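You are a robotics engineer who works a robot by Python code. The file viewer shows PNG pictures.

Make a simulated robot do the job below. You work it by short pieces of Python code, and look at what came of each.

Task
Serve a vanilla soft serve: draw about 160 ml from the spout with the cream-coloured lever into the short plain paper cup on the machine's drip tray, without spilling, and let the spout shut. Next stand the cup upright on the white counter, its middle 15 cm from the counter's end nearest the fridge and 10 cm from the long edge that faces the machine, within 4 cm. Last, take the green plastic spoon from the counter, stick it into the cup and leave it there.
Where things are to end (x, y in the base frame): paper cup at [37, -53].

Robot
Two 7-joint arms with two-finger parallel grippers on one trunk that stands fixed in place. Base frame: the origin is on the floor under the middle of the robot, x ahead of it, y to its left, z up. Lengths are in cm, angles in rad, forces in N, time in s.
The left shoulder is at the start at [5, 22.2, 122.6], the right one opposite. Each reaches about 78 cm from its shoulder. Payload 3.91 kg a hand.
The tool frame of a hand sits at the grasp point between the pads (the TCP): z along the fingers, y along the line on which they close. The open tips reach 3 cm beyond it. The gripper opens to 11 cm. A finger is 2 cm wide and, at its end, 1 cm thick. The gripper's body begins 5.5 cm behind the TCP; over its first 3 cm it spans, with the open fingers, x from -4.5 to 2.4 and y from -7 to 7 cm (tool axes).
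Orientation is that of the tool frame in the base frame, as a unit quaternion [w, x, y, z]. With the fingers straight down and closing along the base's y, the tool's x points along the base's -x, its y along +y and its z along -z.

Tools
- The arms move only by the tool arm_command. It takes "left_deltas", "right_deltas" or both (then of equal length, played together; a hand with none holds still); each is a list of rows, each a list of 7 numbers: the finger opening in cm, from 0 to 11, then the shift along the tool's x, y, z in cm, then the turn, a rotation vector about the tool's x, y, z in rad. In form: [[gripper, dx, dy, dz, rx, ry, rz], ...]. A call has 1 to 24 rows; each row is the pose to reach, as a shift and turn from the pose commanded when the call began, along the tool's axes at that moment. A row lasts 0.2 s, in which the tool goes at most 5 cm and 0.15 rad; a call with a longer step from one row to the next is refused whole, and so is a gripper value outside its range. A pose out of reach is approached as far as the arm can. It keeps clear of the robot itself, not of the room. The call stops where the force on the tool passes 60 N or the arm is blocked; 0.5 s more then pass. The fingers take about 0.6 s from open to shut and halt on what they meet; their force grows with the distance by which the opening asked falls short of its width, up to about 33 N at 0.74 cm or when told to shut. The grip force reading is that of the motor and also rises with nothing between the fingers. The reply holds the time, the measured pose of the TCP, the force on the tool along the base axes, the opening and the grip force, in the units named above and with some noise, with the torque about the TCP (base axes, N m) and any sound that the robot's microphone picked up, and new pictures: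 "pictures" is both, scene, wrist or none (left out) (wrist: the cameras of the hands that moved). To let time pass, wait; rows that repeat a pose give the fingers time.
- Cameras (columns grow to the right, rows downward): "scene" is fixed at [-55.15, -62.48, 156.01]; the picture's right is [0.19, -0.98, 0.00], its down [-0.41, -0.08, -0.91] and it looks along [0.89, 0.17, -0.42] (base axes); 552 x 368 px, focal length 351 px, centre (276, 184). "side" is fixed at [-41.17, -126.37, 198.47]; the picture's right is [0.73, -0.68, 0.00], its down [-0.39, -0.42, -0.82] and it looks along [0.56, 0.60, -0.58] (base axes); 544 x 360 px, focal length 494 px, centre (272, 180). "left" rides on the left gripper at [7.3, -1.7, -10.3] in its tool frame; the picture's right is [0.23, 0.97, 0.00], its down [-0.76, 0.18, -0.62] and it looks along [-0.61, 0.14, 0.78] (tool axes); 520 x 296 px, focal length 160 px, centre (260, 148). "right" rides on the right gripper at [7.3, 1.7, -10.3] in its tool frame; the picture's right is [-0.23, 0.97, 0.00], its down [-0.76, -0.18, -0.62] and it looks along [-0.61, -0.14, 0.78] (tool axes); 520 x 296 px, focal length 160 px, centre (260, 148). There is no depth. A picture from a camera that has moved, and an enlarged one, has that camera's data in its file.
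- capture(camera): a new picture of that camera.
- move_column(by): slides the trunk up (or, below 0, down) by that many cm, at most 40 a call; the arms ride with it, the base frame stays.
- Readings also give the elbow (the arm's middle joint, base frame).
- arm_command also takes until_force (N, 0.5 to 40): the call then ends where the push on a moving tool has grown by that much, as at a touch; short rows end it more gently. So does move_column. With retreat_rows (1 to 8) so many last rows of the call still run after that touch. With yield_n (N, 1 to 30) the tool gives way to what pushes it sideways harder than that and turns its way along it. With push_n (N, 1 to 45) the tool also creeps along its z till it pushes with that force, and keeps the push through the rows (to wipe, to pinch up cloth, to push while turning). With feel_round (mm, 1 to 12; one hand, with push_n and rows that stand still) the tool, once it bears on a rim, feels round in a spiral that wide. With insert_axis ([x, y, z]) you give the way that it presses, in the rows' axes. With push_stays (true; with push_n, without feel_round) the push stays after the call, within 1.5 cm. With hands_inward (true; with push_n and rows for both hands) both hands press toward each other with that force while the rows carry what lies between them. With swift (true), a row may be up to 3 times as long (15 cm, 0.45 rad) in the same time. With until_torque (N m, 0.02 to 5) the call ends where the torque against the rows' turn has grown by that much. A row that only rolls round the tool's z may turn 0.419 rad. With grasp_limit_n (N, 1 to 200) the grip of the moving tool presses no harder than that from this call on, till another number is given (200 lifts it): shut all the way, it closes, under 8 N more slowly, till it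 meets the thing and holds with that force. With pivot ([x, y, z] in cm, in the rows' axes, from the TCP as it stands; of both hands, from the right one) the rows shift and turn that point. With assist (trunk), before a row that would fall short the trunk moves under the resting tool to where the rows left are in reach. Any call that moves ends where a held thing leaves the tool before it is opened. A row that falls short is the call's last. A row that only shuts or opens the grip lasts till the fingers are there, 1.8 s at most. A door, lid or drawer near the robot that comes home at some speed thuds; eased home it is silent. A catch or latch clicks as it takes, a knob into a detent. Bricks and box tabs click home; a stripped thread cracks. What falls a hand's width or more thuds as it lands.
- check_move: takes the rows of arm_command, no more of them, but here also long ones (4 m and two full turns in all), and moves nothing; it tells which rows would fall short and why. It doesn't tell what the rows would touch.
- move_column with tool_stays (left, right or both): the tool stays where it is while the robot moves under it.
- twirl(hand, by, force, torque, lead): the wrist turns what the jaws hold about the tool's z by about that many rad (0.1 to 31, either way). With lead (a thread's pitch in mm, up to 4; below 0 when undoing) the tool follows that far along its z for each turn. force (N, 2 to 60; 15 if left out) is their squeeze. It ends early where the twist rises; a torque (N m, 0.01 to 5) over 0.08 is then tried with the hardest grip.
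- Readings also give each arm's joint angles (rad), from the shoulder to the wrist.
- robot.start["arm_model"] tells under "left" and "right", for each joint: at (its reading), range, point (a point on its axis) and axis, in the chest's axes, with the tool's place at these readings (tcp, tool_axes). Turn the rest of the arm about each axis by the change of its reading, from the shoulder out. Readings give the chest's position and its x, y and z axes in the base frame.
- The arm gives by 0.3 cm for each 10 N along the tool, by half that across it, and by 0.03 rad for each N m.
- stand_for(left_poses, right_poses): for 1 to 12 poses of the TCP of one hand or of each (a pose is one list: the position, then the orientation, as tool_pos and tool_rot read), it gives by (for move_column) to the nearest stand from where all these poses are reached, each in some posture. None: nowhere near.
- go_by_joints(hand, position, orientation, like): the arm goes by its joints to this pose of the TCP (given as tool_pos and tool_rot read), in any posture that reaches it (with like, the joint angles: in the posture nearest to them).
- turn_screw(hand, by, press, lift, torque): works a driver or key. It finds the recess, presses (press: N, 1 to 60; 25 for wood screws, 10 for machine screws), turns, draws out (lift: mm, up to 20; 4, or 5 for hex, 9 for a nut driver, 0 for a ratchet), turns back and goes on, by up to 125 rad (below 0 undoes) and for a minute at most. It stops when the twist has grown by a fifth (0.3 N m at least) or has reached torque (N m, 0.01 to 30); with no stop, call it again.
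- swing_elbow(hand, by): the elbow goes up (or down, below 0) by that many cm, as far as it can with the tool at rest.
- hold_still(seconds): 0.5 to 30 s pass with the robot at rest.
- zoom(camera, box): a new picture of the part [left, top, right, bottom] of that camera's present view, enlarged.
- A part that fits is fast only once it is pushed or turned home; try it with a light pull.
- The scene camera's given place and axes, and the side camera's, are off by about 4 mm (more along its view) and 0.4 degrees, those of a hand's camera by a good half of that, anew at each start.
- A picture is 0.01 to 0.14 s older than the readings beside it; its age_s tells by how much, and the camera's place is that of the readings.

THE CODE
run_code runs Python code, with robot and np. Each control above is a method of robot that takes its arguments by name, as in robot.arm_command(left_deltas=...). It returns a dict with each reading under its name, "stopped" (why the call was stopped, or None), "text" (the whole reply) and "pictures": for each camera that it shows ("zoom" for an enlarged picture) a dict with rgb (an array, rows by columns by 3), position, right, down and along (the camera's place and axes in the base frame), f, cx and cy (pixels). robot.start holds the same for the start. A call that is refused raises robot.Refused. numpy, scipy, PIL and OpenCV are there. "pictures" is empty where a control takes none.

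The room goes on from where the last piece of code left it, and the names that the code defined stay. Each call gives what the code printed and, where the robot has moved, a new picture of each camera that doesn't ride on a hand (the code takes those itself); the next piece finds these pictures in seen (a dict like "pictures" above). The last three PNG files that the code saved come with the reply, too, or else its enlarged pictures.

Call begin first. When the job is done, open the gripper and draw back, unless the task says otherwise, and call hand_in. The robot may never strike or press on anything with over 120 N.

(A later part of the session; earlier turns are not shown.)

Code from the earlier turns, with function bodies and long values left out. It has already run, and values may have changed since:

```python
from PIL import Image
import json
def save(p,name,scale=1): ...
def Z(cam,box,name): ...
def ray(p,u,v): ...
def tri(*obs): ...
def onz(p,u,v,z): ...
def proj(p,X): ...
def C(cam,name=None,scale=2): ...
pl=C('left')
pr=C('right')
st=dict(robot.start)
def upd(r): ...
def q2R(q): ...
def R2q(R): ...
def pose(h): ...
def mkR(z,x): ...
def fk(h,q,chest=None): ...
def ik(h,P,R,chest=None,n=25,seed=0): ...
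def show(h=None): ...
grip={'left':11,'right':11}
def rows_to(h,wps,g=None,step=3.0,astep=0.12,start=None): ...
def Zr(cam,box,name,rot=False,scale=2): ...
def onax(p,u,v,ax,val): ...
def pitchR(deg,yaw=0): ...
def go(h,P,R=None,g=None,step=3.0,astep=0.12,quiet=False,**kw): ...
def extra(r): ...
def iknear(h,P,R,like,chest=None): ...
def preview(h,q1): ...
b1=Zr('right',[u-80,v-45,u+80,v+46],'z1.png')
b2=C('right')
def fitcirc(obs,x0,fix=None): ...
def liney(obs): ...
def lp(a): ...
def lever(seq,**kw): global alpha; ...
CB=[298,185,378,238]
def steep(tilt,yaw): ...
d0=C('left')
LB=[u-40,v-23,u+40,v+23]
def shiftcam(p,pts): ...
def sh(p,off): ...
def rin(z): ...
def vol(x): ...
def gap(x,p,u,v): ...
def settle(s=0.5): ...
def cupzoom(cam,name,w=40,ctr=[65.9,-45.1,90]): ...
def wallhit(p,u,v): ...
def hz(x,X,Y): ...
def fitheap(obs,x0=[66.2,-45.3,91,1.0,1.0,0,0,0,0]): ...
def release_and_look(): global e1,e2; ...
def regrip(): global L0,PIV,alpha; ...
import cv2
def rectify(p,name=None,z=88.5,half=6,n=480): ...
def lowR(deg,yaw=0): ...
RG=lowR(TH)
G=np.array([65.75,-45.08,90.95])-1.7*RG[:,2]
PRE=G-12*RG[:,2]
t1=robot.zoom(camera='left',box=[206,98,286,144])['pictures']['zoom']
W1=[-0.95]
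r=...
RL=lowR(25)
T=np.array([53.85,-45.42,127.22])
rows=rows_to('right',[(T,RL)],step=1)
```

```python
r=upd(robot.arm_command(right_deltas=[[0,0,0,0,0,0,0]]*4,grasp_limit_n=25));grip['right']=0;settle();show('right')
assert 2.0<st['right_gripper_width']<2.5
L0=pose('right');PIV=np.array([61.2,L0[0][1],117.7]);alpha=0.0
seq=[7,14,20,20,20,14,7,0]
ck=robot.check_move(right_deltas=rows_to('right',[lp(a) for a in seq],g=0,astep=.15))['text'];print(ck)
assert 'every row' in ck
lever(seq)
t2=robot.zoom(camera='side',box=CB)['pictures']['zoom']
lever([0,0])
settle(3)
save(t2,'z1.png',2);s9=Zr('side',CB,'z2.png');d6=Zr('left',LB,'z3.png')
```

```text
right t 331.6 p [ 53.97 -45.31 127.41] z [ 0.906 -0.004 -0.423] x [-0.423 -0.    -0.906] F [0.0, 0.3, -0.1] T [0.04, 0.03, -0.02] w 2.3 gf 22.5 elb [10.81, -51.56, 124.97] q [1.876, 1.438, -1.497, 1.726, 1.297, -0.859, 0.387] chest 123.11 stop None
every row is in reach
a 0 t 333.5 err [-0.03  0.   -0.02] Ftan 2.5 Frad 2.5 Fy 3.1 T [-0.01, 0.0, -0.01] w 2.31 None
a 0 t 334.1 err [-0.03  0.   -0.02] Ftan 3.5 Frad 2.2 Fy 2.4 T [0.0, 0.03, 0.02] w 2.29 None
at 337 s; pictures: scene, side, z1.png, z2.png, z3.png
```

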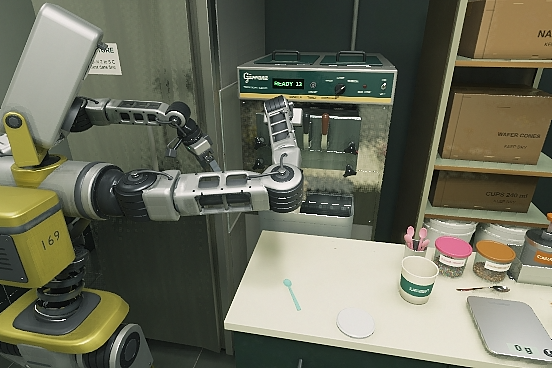

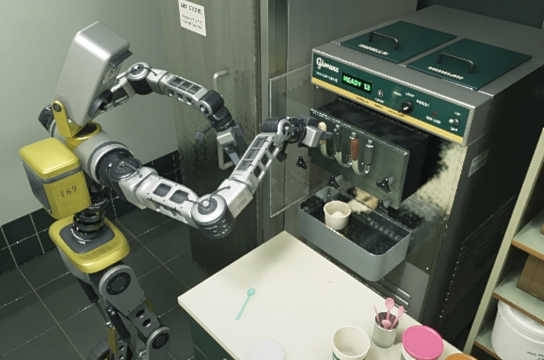

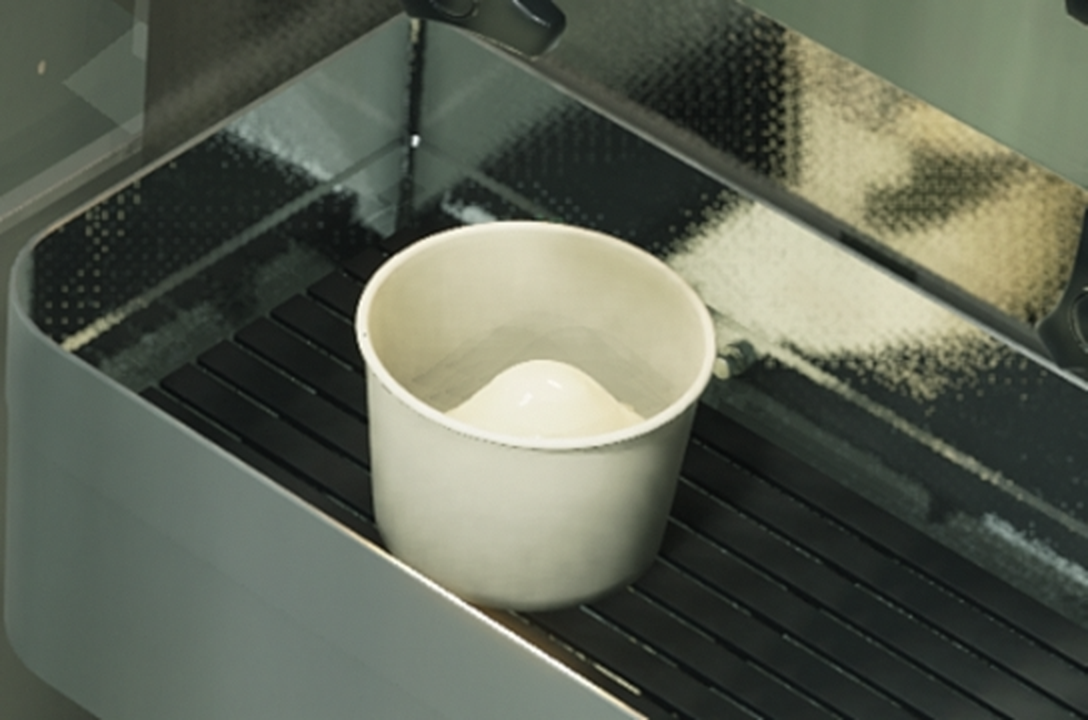

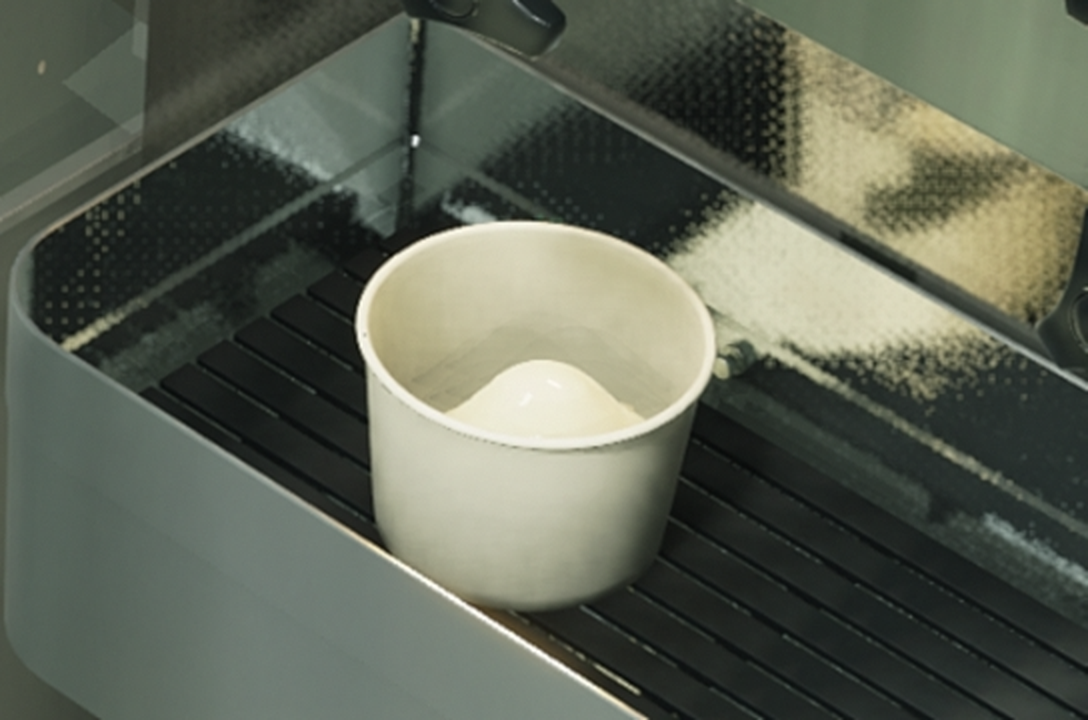

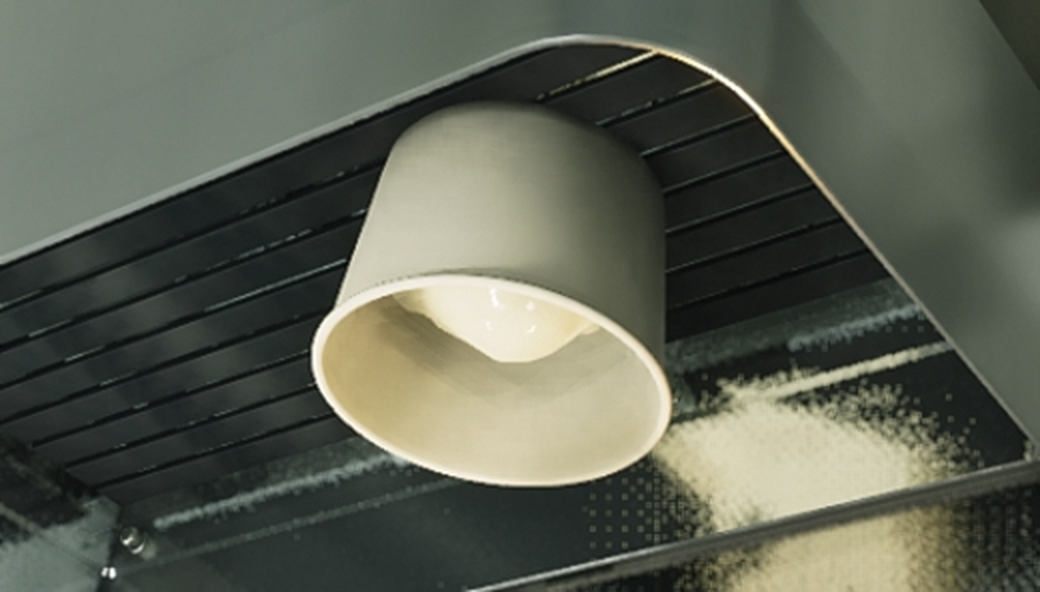

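```python
def leave_lever():
    r=upd(robot.arm_command(right_deltas=[[4.8,0,0,0,0,0,0]]*4));grip['right']=4.8
    go('right',L0[0]-7*RL[:,2],RL,step=2,quiet=True)
    go('right',[45,-45.4,115],RL,quiet=True)
    go('right',[47,-46,106],RG,g=11,quiet=True)
def to_cup():
    ck=robot.check_move(right_deltas=rows_to('right',[(PRE,RG),(G,RG)],step=1.5))['text'];print(ck)
    assert 'every row' in ck
    go('right',PRE,RG,step=1.5,quiet=True);settle()
    r=go('right',G-3*RG[:,2],RG,step=0.8,until_force=4,quiet=True);settle();assert not r['stopped']
    r=go('right',G,RG,step=0.6,until_force=4,quiet=True);settle();show('right');assert not r['stopped']
leave_lever();to_cup()
r=settle(30);print('zero',r['right_mean force'])
def squeeze(w,lim=5):
    r=upd(robot.arm_command(right_deltas=[[w,0,0,0,0,0,0]]*4,grasp_limit_n=lim));grip['right']=w
    o=[(st['right_gripper_width'],st['right_gripper_force'])]
    for i in range(4): settle();o.append((st['right_gripper_width'],st['right_gripper_force']))
    print(w,o,r['stopped'])
for w in (9.2,8.6,8.25): squeeze(w)
d3=Zr('left',[206,98,286,144],'z1.png')
```

```text
> right joints allow a turn about the tool's z of: [2.618, -3.316]
  > right joints allow a turn about the tool's z of: [2.618, -6.283]
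  > right joints allow a turn about the tool's z of: [2.443, -3.491]
every row is in reach
  > right joints allow a turn about the tool's z of: [2.269, -4.363]
  > right joints allow a turn about the tool's z of: [4.363, -5.76]
  > right joints allow a turn about the tool's z of: [2.793, -6.283]
right t 352.6 p [ 64.46 -44.97  92.02] z [ 0.793  0.    -0.609] x [-0.609  0.    -0.793] F [0.5, 0.1, 0.6] T [-0.02, 0.02, 0.02] w 11.02 gf 0.1 elb [24.26, -44.16, 117.93] q [1.351, 0.899, -1.951, 0.979, 1.45, -0.129, 0.356] chest 122.92 stop None
zero [0.01, 0.04, -0.02]
9.2 [(9.19, 0.0), (9.19, 0.1), (9.19, 0.0), (9.19, 0.0), (9.19, 0.0)] None
8.6 [(8.62, 0.0), (8.62, 0.1), (8.62, 0.0), (8.62, 0.1), (8.62, 0.1)] None
8.25 [(8.6, 0.1), (8.09, 1.9), (8.56, 0.0), (8.26, 0.9), (8.26, 0.8)] stopped in row 4 (right hand): the held thing left the tool; the commanded pose is now the measured one
at 393 s; pictures: scene, side, z1.png
```

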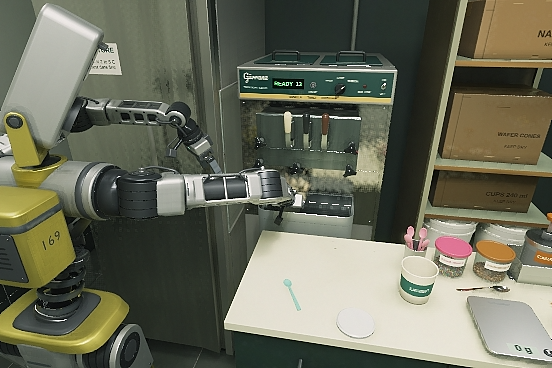

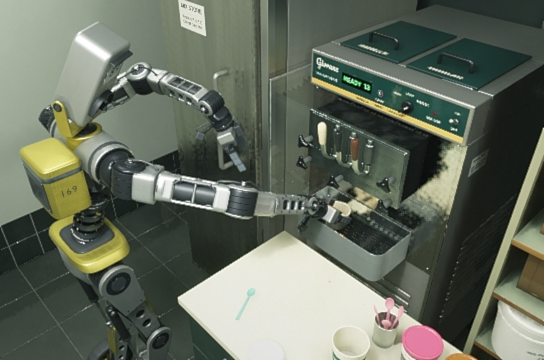

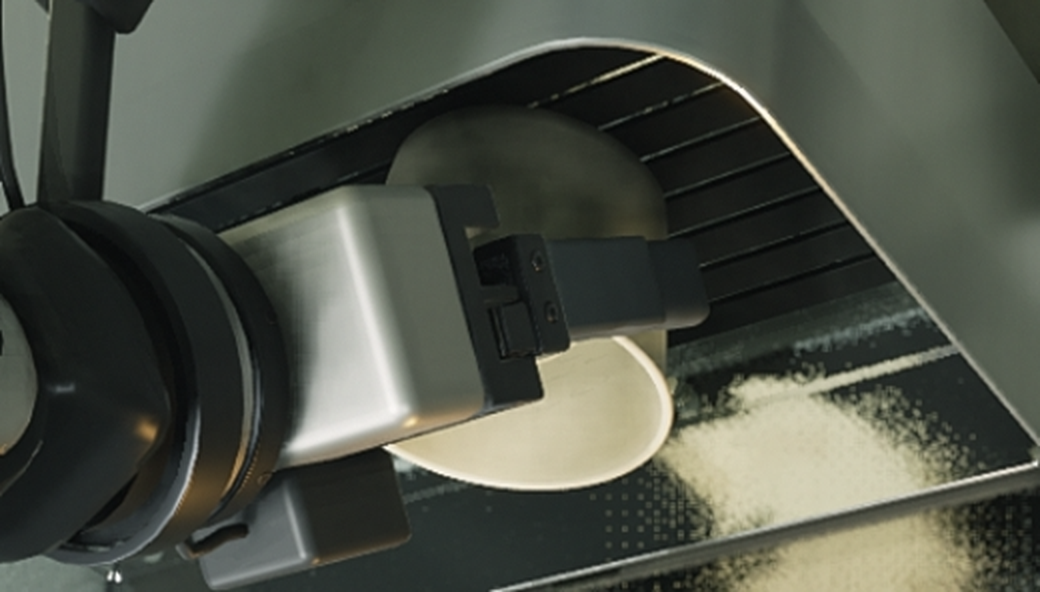

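```python
squeeze(7.85);squeeze(7.5)
Pg=pose('right')[0];Rg=pose('right')[1];print(Pg)
r=go('right',Pg+[0,0,1.2],Rg,step=0.2)
W2=[]
if not r['stopped']:
    settle(1)
    for i in range(3):
        r=settle(30);W2.append(r['right_mean force'][2]);print(r['right_mean force'],st['right_gripper_width'],st['right_gripper_force'])
    print(np.mean(W2))
f2=Zr('side',[295,185,375,238],'z2.png')
```

```text
7.85 [(7.91, 1.5), (7.92, 1.6), (7.92, 1.0), (7.92, 1.2), (7.92, 1.2)] stopped in row 4 (right hand): the held thing left the tool; the commanded pose is now the measured one
7.5 [(7.59, 2.8), (7.56, 2.6), (7.57, 2.8), (7.57, 2.4), (7.57, 2.7)] None
[ 64.49 -44.97  92.23]
right t 402.1 p [ 64.54 -45.03  93.49] z [ 0.793  0.    -0.609] x [-0.609  0.    -0.793] F [-0.4, 1.1, -0.8] T [0.01, 0.0, 0.0] w 7.56 gf 2.6 elb [23.54, -44.72, 118.46] q [1.379, 0.923, -1.941, 1.018, 1.412, -0.159, 0.384] chest 122.92 stop None
  > right joints allow a turn about the tool's z of: [2.793, -6.283]
[0.02, -0.01, -1.13] 7.56 2.1
[0.03, -0.02, -1.09] 7.56 2.6
[0.02, -0.01, -1.11] 7.56 3.0
-1.11
at 493 s; pictures: scene, side, z2.png
```

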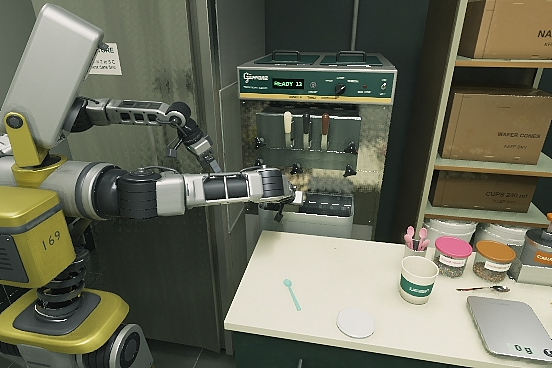

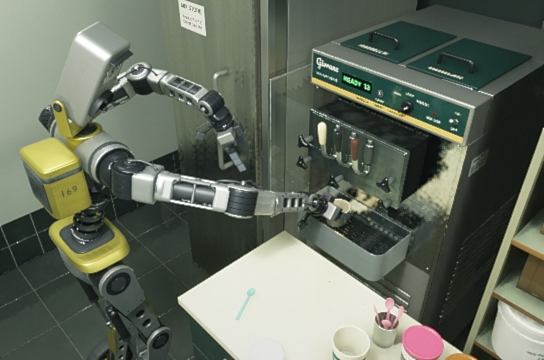

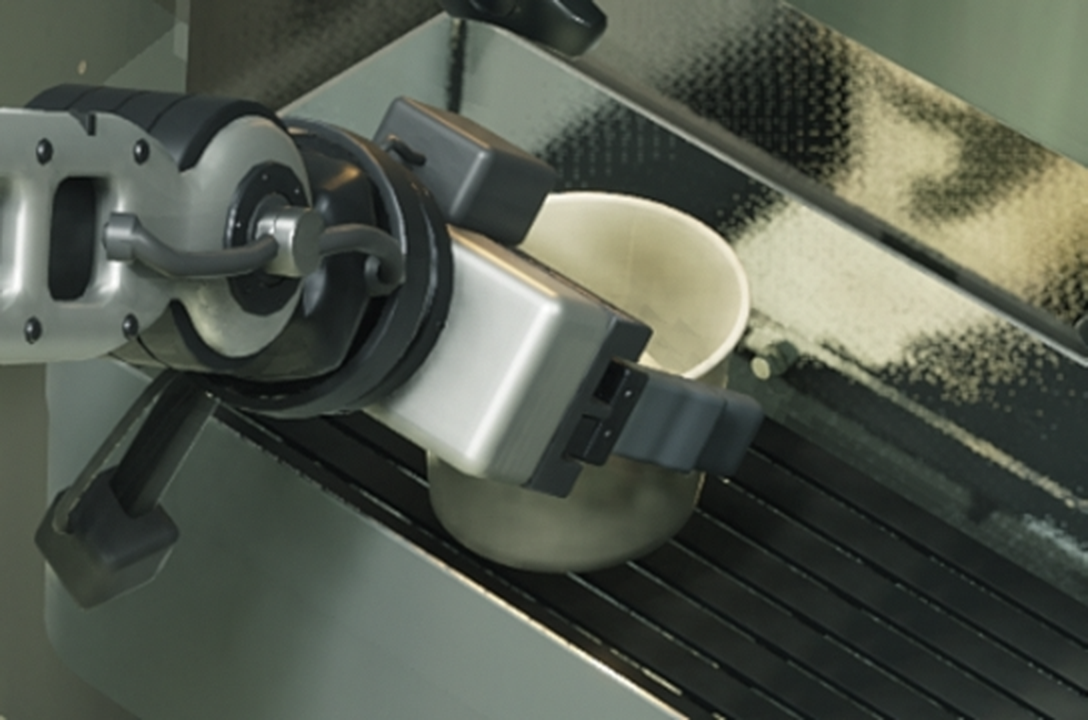

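```python
im=np.asarray(t1['rgb']).astype(float);print(im.shape,t1['f'])
crop=im[195:305,225:290];Image.fromarray(crop.astype(np.uint8)).resize((65*9,110*9),Image.BICUBIC).save('z1.png')
dist=(np.array([66.5,-45.1,100])-t1['position'])@t1['along'];ppc=t1['f']/dist;print('px/cm',ppc)
for v in range(210,286,5):
    uc=int(round(261.5+(v-209)*(255.5-261.5)/(281-209)))
    z=onax(t1,uc,v,1,-45.1);o,d=ray(t1,uc,v);tt=((np.array([66.3,-45.1])-o[:2])@d[:2])/(d[:2]@d[:2])
    print(v,round((o+tt*d)[2],1),im[v,uc-6:uc+7,0].astype(int))
```

```text
(296, 520, 3) 1028.3
px/cm 21.205194103310436
210 93.6 [207 206 206 208 208 208 208 208 208 209 208 207 206]
215 93.9 [211 211 209 210 208 209 209 209 209 209 209 209 208]
220 94.2 [211 209 209 209 208 208 210 210 209 209 210 208 207]
225 94.5 [213 213 211 212 211 211 211 211 211 211 211 209 209]
230 94.8 [212 211 212 210 209 209 209 209 209 209 208 208 208]
235 95.1 [215 214 214 213 213 213 213 212 212 211 210 211 209]
240 95.4 [246 247 245 241 239 236 235 233 233 231 231 228 226]
245 95.7 [40 39 40 39 39 38 37 41 41 39 37 32 31]
250 96.0 [37 38 40 40 41 39 37 37 40 38 37 37 37]
255 96.2 [38 38 37 37 38 35 36 36 38 37 36 36 34]
260 96.5 [38 37 37 38 39 39 38 38 37 38 37 37 35]
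265 96.8 [40 39 39 40 39 38 40 40 39 39 41 39 38]
270 97.1 [41 40 40 40 39 39 40 41 41 40 39 38 40]
275 97.3 [42 41 42 41 40 41 41 40 40 40 38 39 39]
280 97.6 [42 42 41 43 43 42 42 42 42 41 42 41 41]
285 97.9 [42 41 43 41 45 44 43 41 40 40 40 41 41]
at 493 s; pictures: z1.png
```

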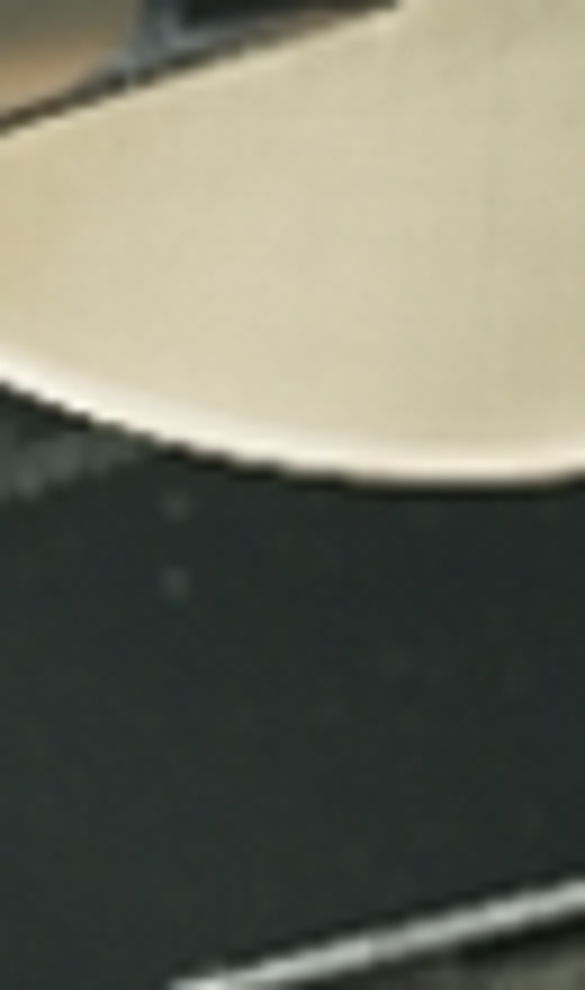

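```python
import os
fs=sorted(os.listdir('.'),key=os.path.getmtime);print(len(fs),fs)
```

```text
13 ['now.json', 'printed.txt', 'left.png', 'z0.png', 'right.png', 'z3.png', 'z2.png', 'pics', 'z1.png', '.new', '.shown', '.mark', '.link']
at 493 s; pictures: none, as the robot has not moved
```

```python
fs=sorted(os.listdir('pics'));print(len(fs),fs[:200])
```

```text
330 ['000_left.json', '000_left.png', '000_right.json', '000_right.png', '000_scene.json', '000_scene.png', '000_side.json', '000_side.png', '001_scene.json', '001_scene.png', '001_side.json', '001_side.png', '002_zoom.json', '002_zoom.png', '003_zoom.json', '003_zoom.png', '004_zoom.json', '004_zoom.png', '005_zoom.json', '005_zoom.png', '006_zoom.json', '006_zoom.png', '007_zoom.json', '007_zoom.png', '008_left.json', '008_left.png', '009_right.json', '009_right.png', '010_zoom.json', '010_zoom.png', '012_scene.json', '012_scene.png', '012_side.json', '012_side.png', '014_right.json', '014_right.png', '015_scene.json', '015_scene.png', '015_side.json', '015_side.png', '016_zoom.json', '016_zoom.png', '017_zoom.json', '017_zoom.png', '019_right.json', '019_right.png', '020_zoom.json', '020_zoom.png', '021_scene.json', '021_scene.png', '021_side.json', '021_side.png', '023_scene.json', '023_scene.png', '023_side.json', '023_side.png', '025_scene.json', '025_scene.png', '025_side.json', '025_side.png', '027_right.json', '027_right.png', '028_zoom.json', '028_zoom.png', '029_scene.json', '029_scene.png', '029_side.json', '029_side.png', '031_right.json', '031_right.png', '032_zoom.json', '032_zoom.png', '033_zoom.json', '033_zoom.png', '034_scene.json', '034_scene.png', '034_side.json', '034_side.png', '037_right.json', '037_right.png', '038_zoom.json', '038_zoom.png', '039_scene.json', '039_scene.png', '039_side.json',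 '039_side.png', '042_right.json', '042_right.png', '043_zoom.json', '043_zoom.png', '044_scene.json', '044_scene.png', '044_side.json', '044_side.png', '049_zoom.json', '049_zoom.png', '051_zoom.json', '051_zoom.png', '052_scene.json', '052_scene.png', '052_side.json', '052_side.png', '054_zoom.json', '054_zoom.png', '057_zoom.json', '057_zoom.png', '058_scene.json', '058_scene.png', '058_side.json', '058_side.png', '060_zoom.json', '060_zoom.png', '062_zoom.json', '062_zoom.png', '063_scene.json', '063_scene.png', '063_side.json', '063_side.png', '065_scene.json', '065_scene.png', '065_side.json', '065_side.png', '067_left.json', '067_left.png', '068_zoom.json', '068_zoom.png', '069_zoom.json', '069_zoom.png', '070_scene.json', '070_scene.png', '070_side.json', '070_side.png', '076_right.json', '076_right.png', '077_zoom.json', '077_zoom.png', '081_right.json', '081_right.png', '082_zoom.json', '082_zoom.png', '083_scene.json', '083_scene.png', '083_side.json', '083_side.png', '092_zoom.json', '092_zoom.png', '093_zoom.json', '093_zoom.png', '094_scene.json', '094_scene.png', '094_side.json', '094_side.png', '095_zoom.json', '095_zoom.png', '100_right.json', '100_right.png', '101_zoom.json', '101_zoom.png', '105_right.json', '105_right.png', '106_zoom.json', '106_zoom.png', '107_scene.json', '107_scene.png', '107_side.json', '107_side.png', '115_zoom.json', '115_zoom.png', '117_zoom.json', '117_zoom.png', '119_zoom.json', '119_zoom.png', '120_scene.json', '120_scene.png', '120_side.json', '120_side.png', '125_right.json', '125_right.png', '126_zoom.json', '126_zoom.png', '130_right.json', '130_right.png', '131_zoom.json', '131_zoom.png', '136_scene.json', '136_scene.png', '136_side.json', '136_side.png', '138_scene.json', '138_scene.png', '138_side.json', '138_side.png',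 '140_scene.json', '140_scene.png', '140_side.json', '140_side.png', '144_scene.json', '144_scene.png', '144_side.json', '144_side.png']
at 493 s; pictures: none, as the robot has not moved
```

```python
def load(n):
    j=json.load(open(f'pics/{n}_zoom.json'));j['rgb']=np.asarray(Image.open(f'pics/{n}_zoom.png').convert('RGB'));return j
A,B,Cc=load('049'),load('054'),load('115');print({k:v for k,v in B.items() if k!='rgb'})
def straight(p,zs=np.arange(104.5,86,-0.04),ws=np.arange(-3.5,3.5,0.04)):
    rt=np.array(p['right']);Pn=np.array([66.3,-45.2,0])+ws[None,:,None]*rt+zs[:,None,None]*np.array([0,0,1.])+np.array([-0.6,0.05,0])-np.array(p['position'])
    w=Pn@np.array(p['along']);u=p['cx']+p['f']*(Pn@rt)/w;v=p['cy']+p['f']*(Pn@np.array(p['down']))/w
    return cv2.remap(p['rgb'].astype(np.uint8),u.astype(np.float32),v.astype(np.float32),cv2.INTER_CUBIC)
ims=[straight(p) for p in (A,B,Cc)]
Image.fromarray(np.hstack(ims)).resize((175*3*2,463*2),Image.BICUBIC).save('z1.png')
for nm,im in zip('ABC',ims):
    g=im.astype(float).mean(2)
    for z in (101.5,100.5,99,98,97):
        i=int((104.5-z)/0.04);row=g[i-6:i+7].mean(0);k=60+int(np.argmax(row[60:125]));pk=row[k];bl=row[k-14:k-10].mean();br=row[k+10:k+14].mean()
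        l=k
        while row[l]>(pk+bl)/2: l-=1
        r_=k
        while row[r_]>(pk+br)/2: r_+=1
        print(nm,z,'fwhm',round((r_-l-1)*0.04,2),'pk',int(pk),int(bl),int(br))
```

```text
{'position': [-41.17, -126.37, 198.47], 'right': [0.7313, -0.682, 0.0], 'down': [-0.3944, -0.4229, -0.8158], 'along': [0.5564, 0.5966, -0.5783], 'f': 1978.2, 'cx': 0.0, 'cy': 120.0, 'age_s': 0.106}
A 101.5 fwhm 0.32 pk 157 81 67
A 100.5 fwhm 0.32 pk 162 77 86
A 99 fwhm 0.28 pk 130 66 31
A 98 fwhm 0.4 pk 38 28 30
A 97 fwhm 0.32 pk 42 35 34
B 101.5 fwhm 0.44 pk 170 65 71
B 100.5 fwhm 0.36 pk 147 82 88
B 99 fwhm 0.44 pk 173 62 42
B 98 fwhm 0.48 pk 171 35 29
B 97 fwhm 0.48 pk 175 34 47
C 101.5 fwhm 0.36 pk 173 78 65
C 100.5 fwhm 0.36 pk 154 77 91
C 99 fwhm 0.48 pk 167 50 32
C 98 fwhm 0.44 pk 188 26 27
C 97 fwhm 0.4 pk 186 28 31
at 493 s; pictures: z1.png
```

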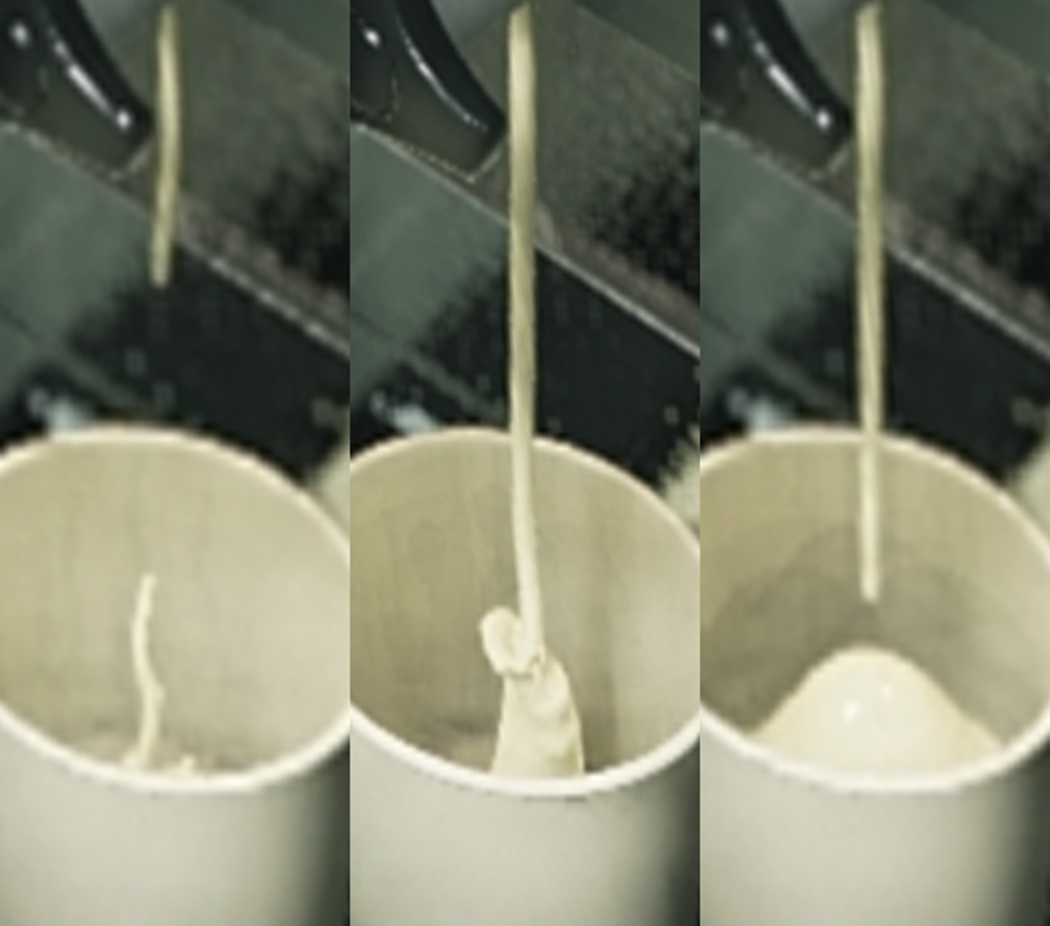

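```python
zz1=load('002');zz2=load('003')
print('star lower right',tri((zz1,386,200),(zz2,330,224)),'lower left',tri((zz1,161,182),(zz2,159,132)))
print('tray right back corner',tri((b2,762/2,95/2),(b1,1005/2,10/2)))
print('counter corner',tri((zz1,171,345),(zz2,124,277),(d0,445/2,128/2),(pl,322/2,178/2),(pr,485/2,235/2)))
Rg=pose('right')[1]
path=[([62.8,-45.0,95.0],Rg),([62.3,-56.8,95.0],Rg),([61.6,-56.8,99.7],Rg),([50,-56.8,100],Rg),([35.8,-53,100],Rg),([35.8,-53,95.3],Rg)]
rows=rows_to('right',path,step=3);print(len(rows),robot.check_move(right_deltas=rows)['text'])
```

```text
star lower right (array([ 58.59, -66.1 , 109.88]), [0.01, 0.01]) lower left (array([ 57.96, -34.14, 110.16]), [0.31, 0.31])
tray right back corner (array([ 74.68, -69.29,  92.13]), [0.11, 0.11])
counter corner (array([ 47.34, -37.87,  89.46]), [0.37, 0.37, 0.2, 0.32, 0.08])
18 every row is in reach
at 493 s; pictures: scene, side
```

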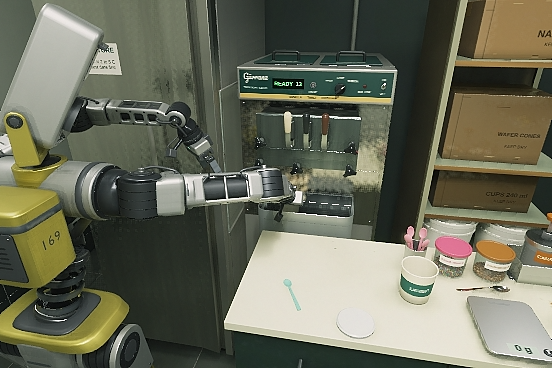

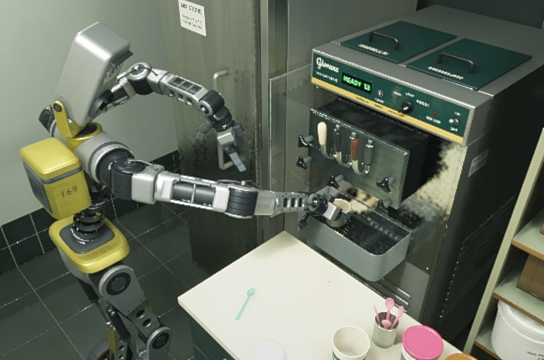

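```python
def carry(P,step=0.5,uf=4):
    r=go('right',P,Rg,step=step,until_force=uf,quiet=True);stp=r['stopped'];settle();show('right');return stp
for P in ([62.8,-45.0,95.0],[62.3,-57,95.0],[61.7,-57,99.8]):
    stp=carry(P,0.6)
    if stp: print('STOP',stp);break
f2=Zr('side',[295,160,415,240],'z2.png');d3=Zr('left',[170,95,290,163],'z1.png');f0=C('right')
```

```text
> right joints allow a turn about the tool's z of: [2.793, -5.76]
right t 495.0 p [ 62.57 -45.09  94.92] z [ 0.793  0.    -0.609] x [-0.609  0.    -0.793] F [-0.3, 0.0, -1.1] T [0.01, 0.01, 0.0] w 7.56 gf 2.5 elb [21.57, -46.36, 119.46] q [1.381, 1.025, -1.869, 1.169, 1.147, -0.223, 0.592] chest 122.92 stop None
  > right joints allow a turn about the tool's z of: [4.014, -2.094]
right t 500.9 p [ 62.39 -56.86  94.88] z [ 0.793  0.002 -0.609] x [-0.609  0.001 -0.793] F [-0.8, -0.3, -1.7] T [-0.02, 0.03, -0.02] w 7.56 gf 2.6 elb [22.27, -45.33, 114.87] q [1.112, 0.942, -1.319, 0.602, 2.178, -0.487, -0.824] chest 122.85 stop None
  > right joints allow a turn about the tool's z of: [3.84, -2.443]
right t 503.8 p [ 61.84 -56.98  99.8 ] z [ 0.793  0.002 -0.609] x [-0.609  0.001 -0.793] F [0.3, -0.1, -1.3] T [0.01, 0.0, -0.03] w 7.56 gf 2.5 elb [20.03, -47.24, 117.99] q [1.269, 1.07, -1.494, 0.799, 2.087, -0.487, -0.611] chest 122.68 stop None
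at 504 s; pictures: scene, side, z2.png, z1.png, right.png
```

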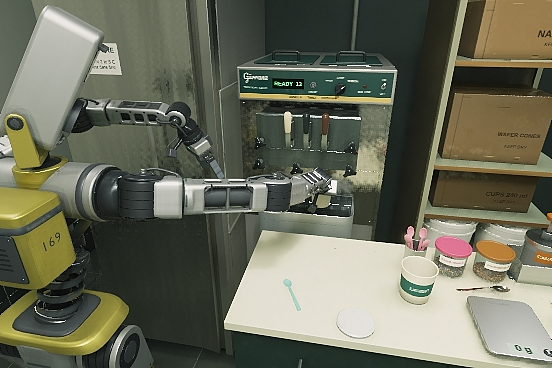

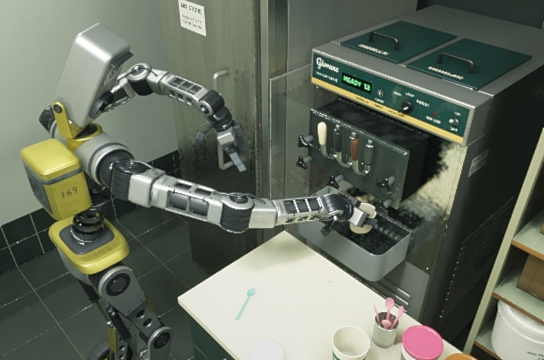

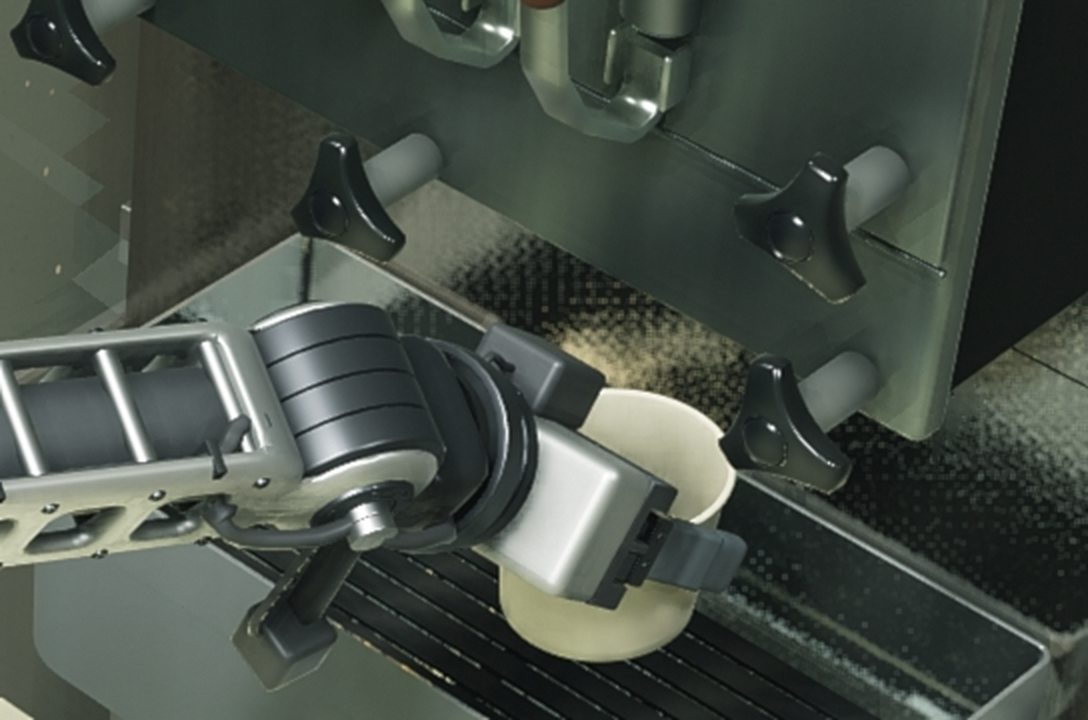

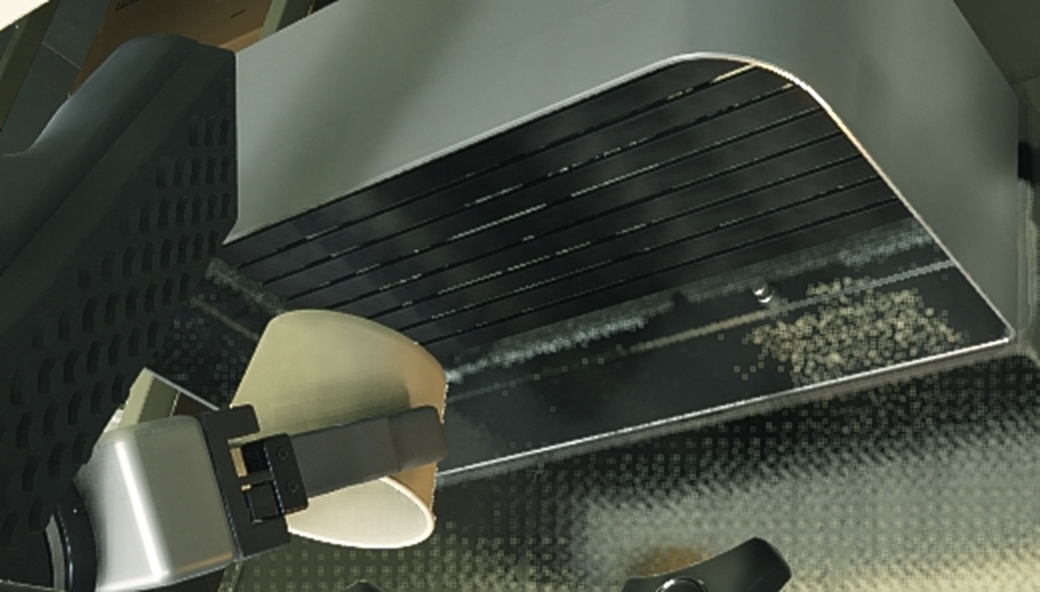

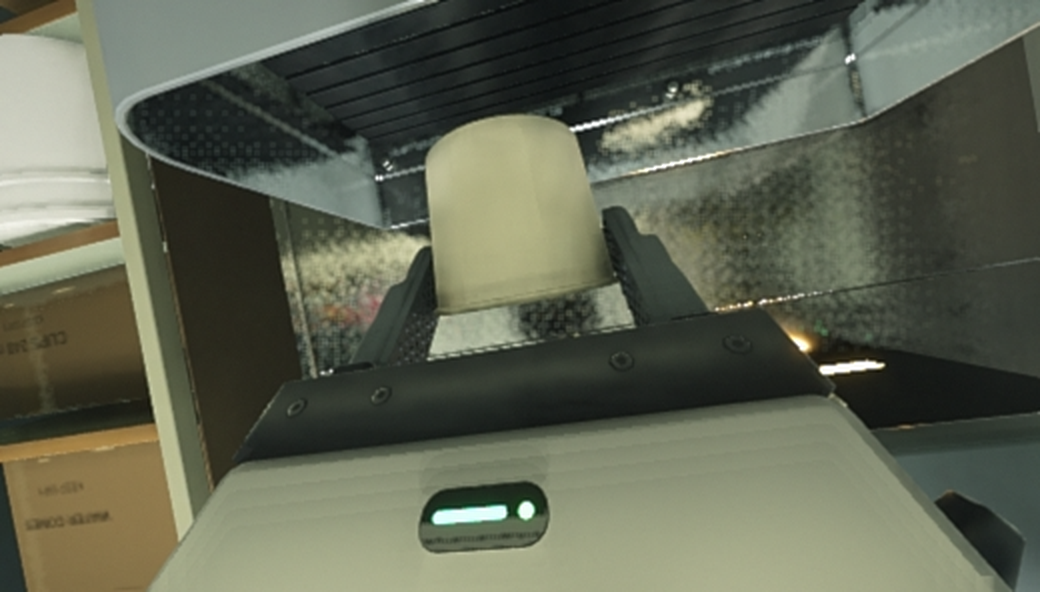

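```python
b=onax(f0,505/2,116/2,0,59.3);print('base near edge',b,'rim',onax(f0,528/2,302/2,0,58.5))
assert b[2]>93.6
for P in ([56,-57,100.0],[49,-56.5,100.3]):
    stp=carry(P,0.6)
    if stp: print('STOP',stp);break
if not stp:
    go('right',[35.7,-53,100],Rg,step=0.7,quiet=True);settle();show('right')
f0=C('right');f2=Zr('side',[215,200,365,300],'z2.png');f3=Zr('scene',[235,200,355,280],'z3.png')
```

```text
base near edge [ 59.3  -56.21  94.59] rim [ 58.5  -56.45 100.48]
  > right joints allow a turn about the tool's z of: [4.014, -2.618]
right t 507.1 p [ 55.83 -57.1  100.13] z [ 0.793  0.002 -0.609] x [-0.609  0.001 -0.793] F [0.7, 0.1, -0.3] T [0.01, 0.04, 0.01] w 7.56 gf 1.7 elb [13.81, -50.7, 119.85] q [1.255, 1.319, -1.548, 1.161, 1.963, -0.389, -0.426] chest 122.68 stop None
  > right joints allow a turn about the tool's z of: [3.316, -2.618]
right t 510.7 p [ 49.05 -56.49 100.17] z [ 0.794 -0.004 -0.608] x [-0.608 -0.006 -0.794] F [0.2, 0.5, -1.3] T [-0.01, -0.01, -0.02] w 7.56 gf 1.9 elb [7.09, -51.8, 121.71] q [1.218, 1.555, -1.578, 1.468, 1.838, -0.304, -0.286] chest 122.68 stop None
  > right joints allow a turn about the tool's z of: [4.189, -2.967]
right t 515.7 p [ 35.79 -52.98 100.02] z [ 0.793 -0.001 -0.609] x [-0.609  0.002 -0.793] F [-0.2, -0.7, -1.4] T [-0.03, 0.03, 0.0] w 7.56 gf 2.1 elb [-3.95, -50.49, 126.21] q [1.134, 1.97, -1.682, 1.95, 1.684, -0.115, -0.159] chest 122.53 stop None
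at 516 s; pictures: scene, side, right.png, z2.png, z3.png
```

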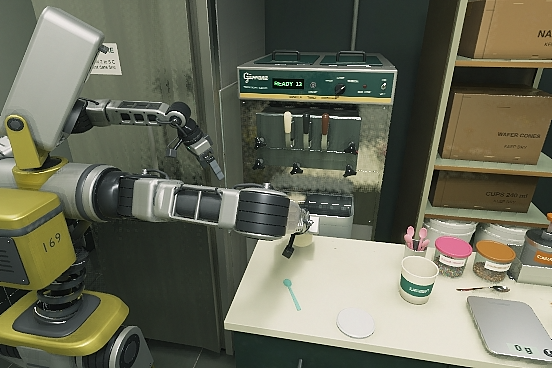

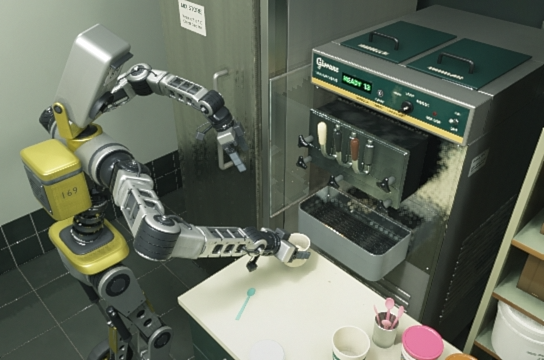

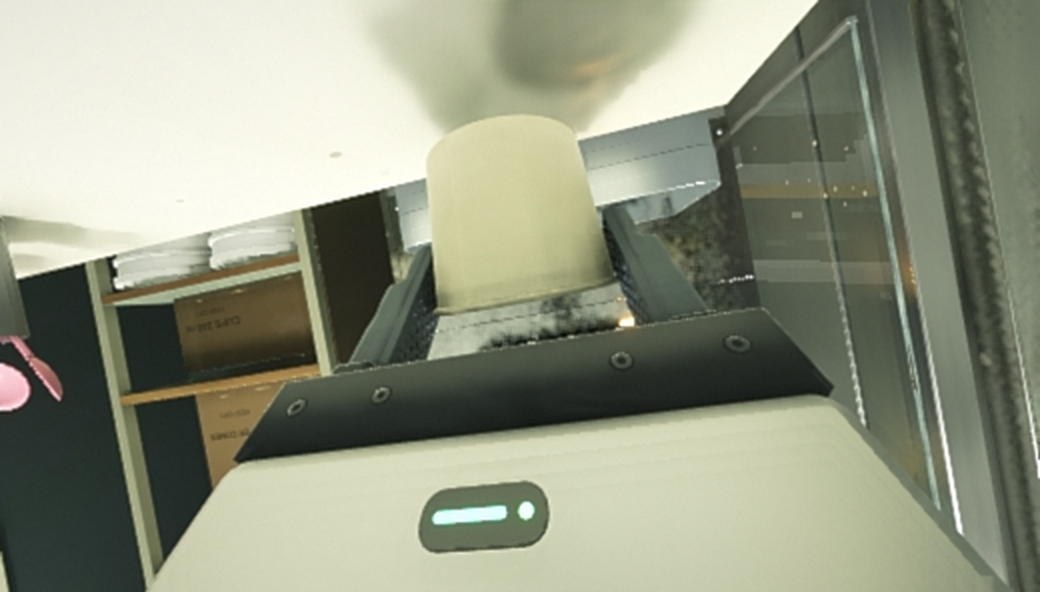

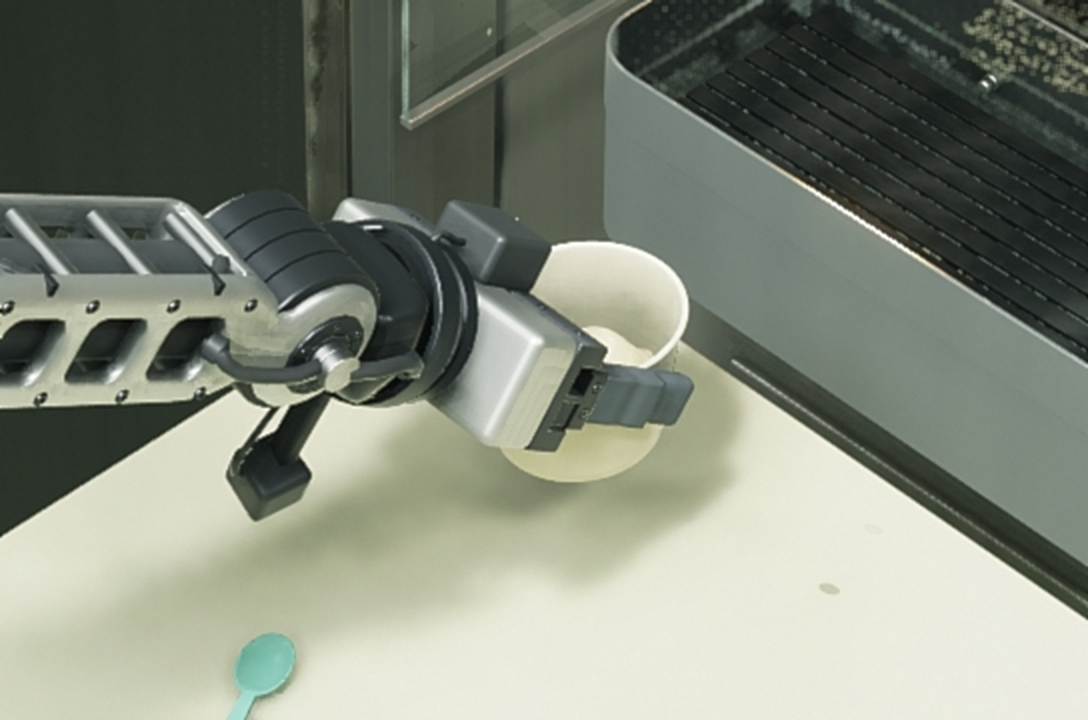

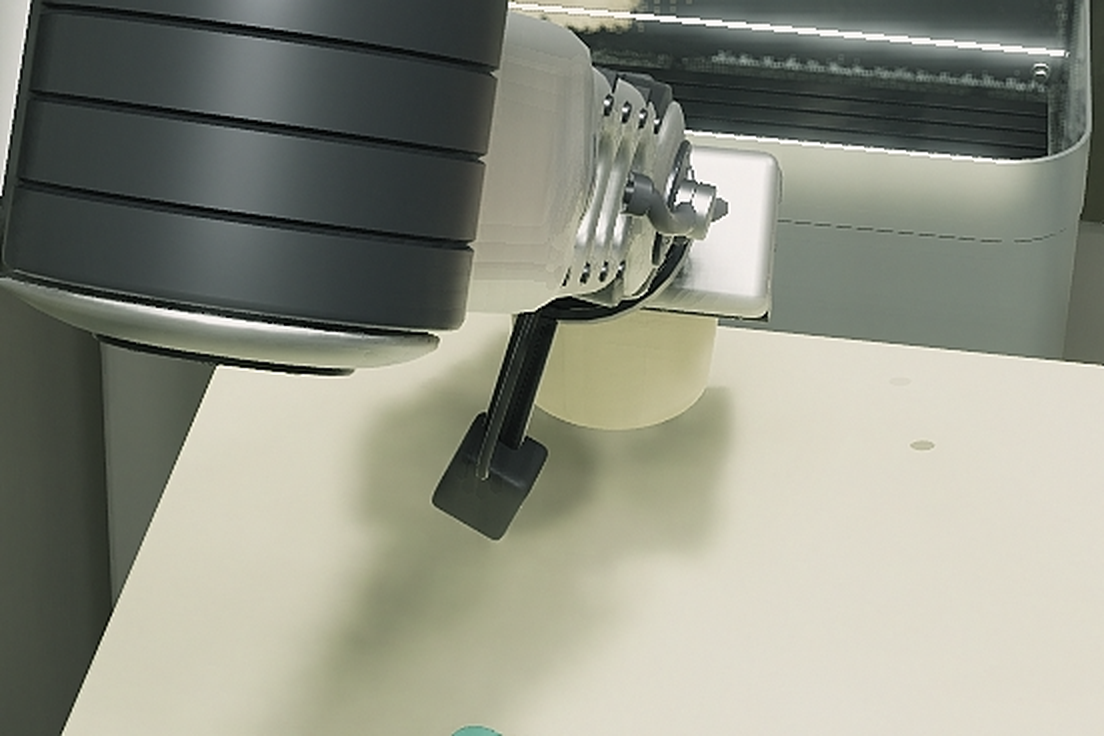

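```python
carry([35.75,-53,95.9],0.5,3)
for i in range(14):
    r=settle(1.5);fz=r['right_mean force'][2];print(pose('right')[0],fz,st['right_gripper_force'])
    if fz>-0.45: break
    d=Rg.T@np.array([0,0,-0.13])
    r=upd(robot.arm_command(right_deltas=[[7.5,*map(float,d),0,0,0]]*2))
f0=C('right');f2=Zr('side',[235,220,345,293],'z2.png')
```

```text
> right joints allow a turn about the tool's z of: [4.363, -2.967]
right t 518.5 p [ 35.63 -52.99  95.81] z [ 0.793 -0.001 -0.609] x [-0.609  0.002 -0.793] F [0.3, 1.1, -0.8] T [0.02, -0.02, 0.0] w 7.56 gf 2.2 elb [-0.75, -51.12, 126.73] q [0.983, 1.869, -1.716, 1.878, 1.672, 0.072, -0.143] chest 123.02 stop None
[ 35.63 -52.99  95.81] -1.1 2.4
[ 35.68 -52.91  95.81] -1.06 1.8
[ 35.6  -52.93  95.67] -1.15 2.4
[ 35.8  -52.98  95.53] -1.0 2.5
[ 35.65 -53.    95.47] 0.51 2.6
at 528 s; pictures: scene, side, right.png, z2.png
```

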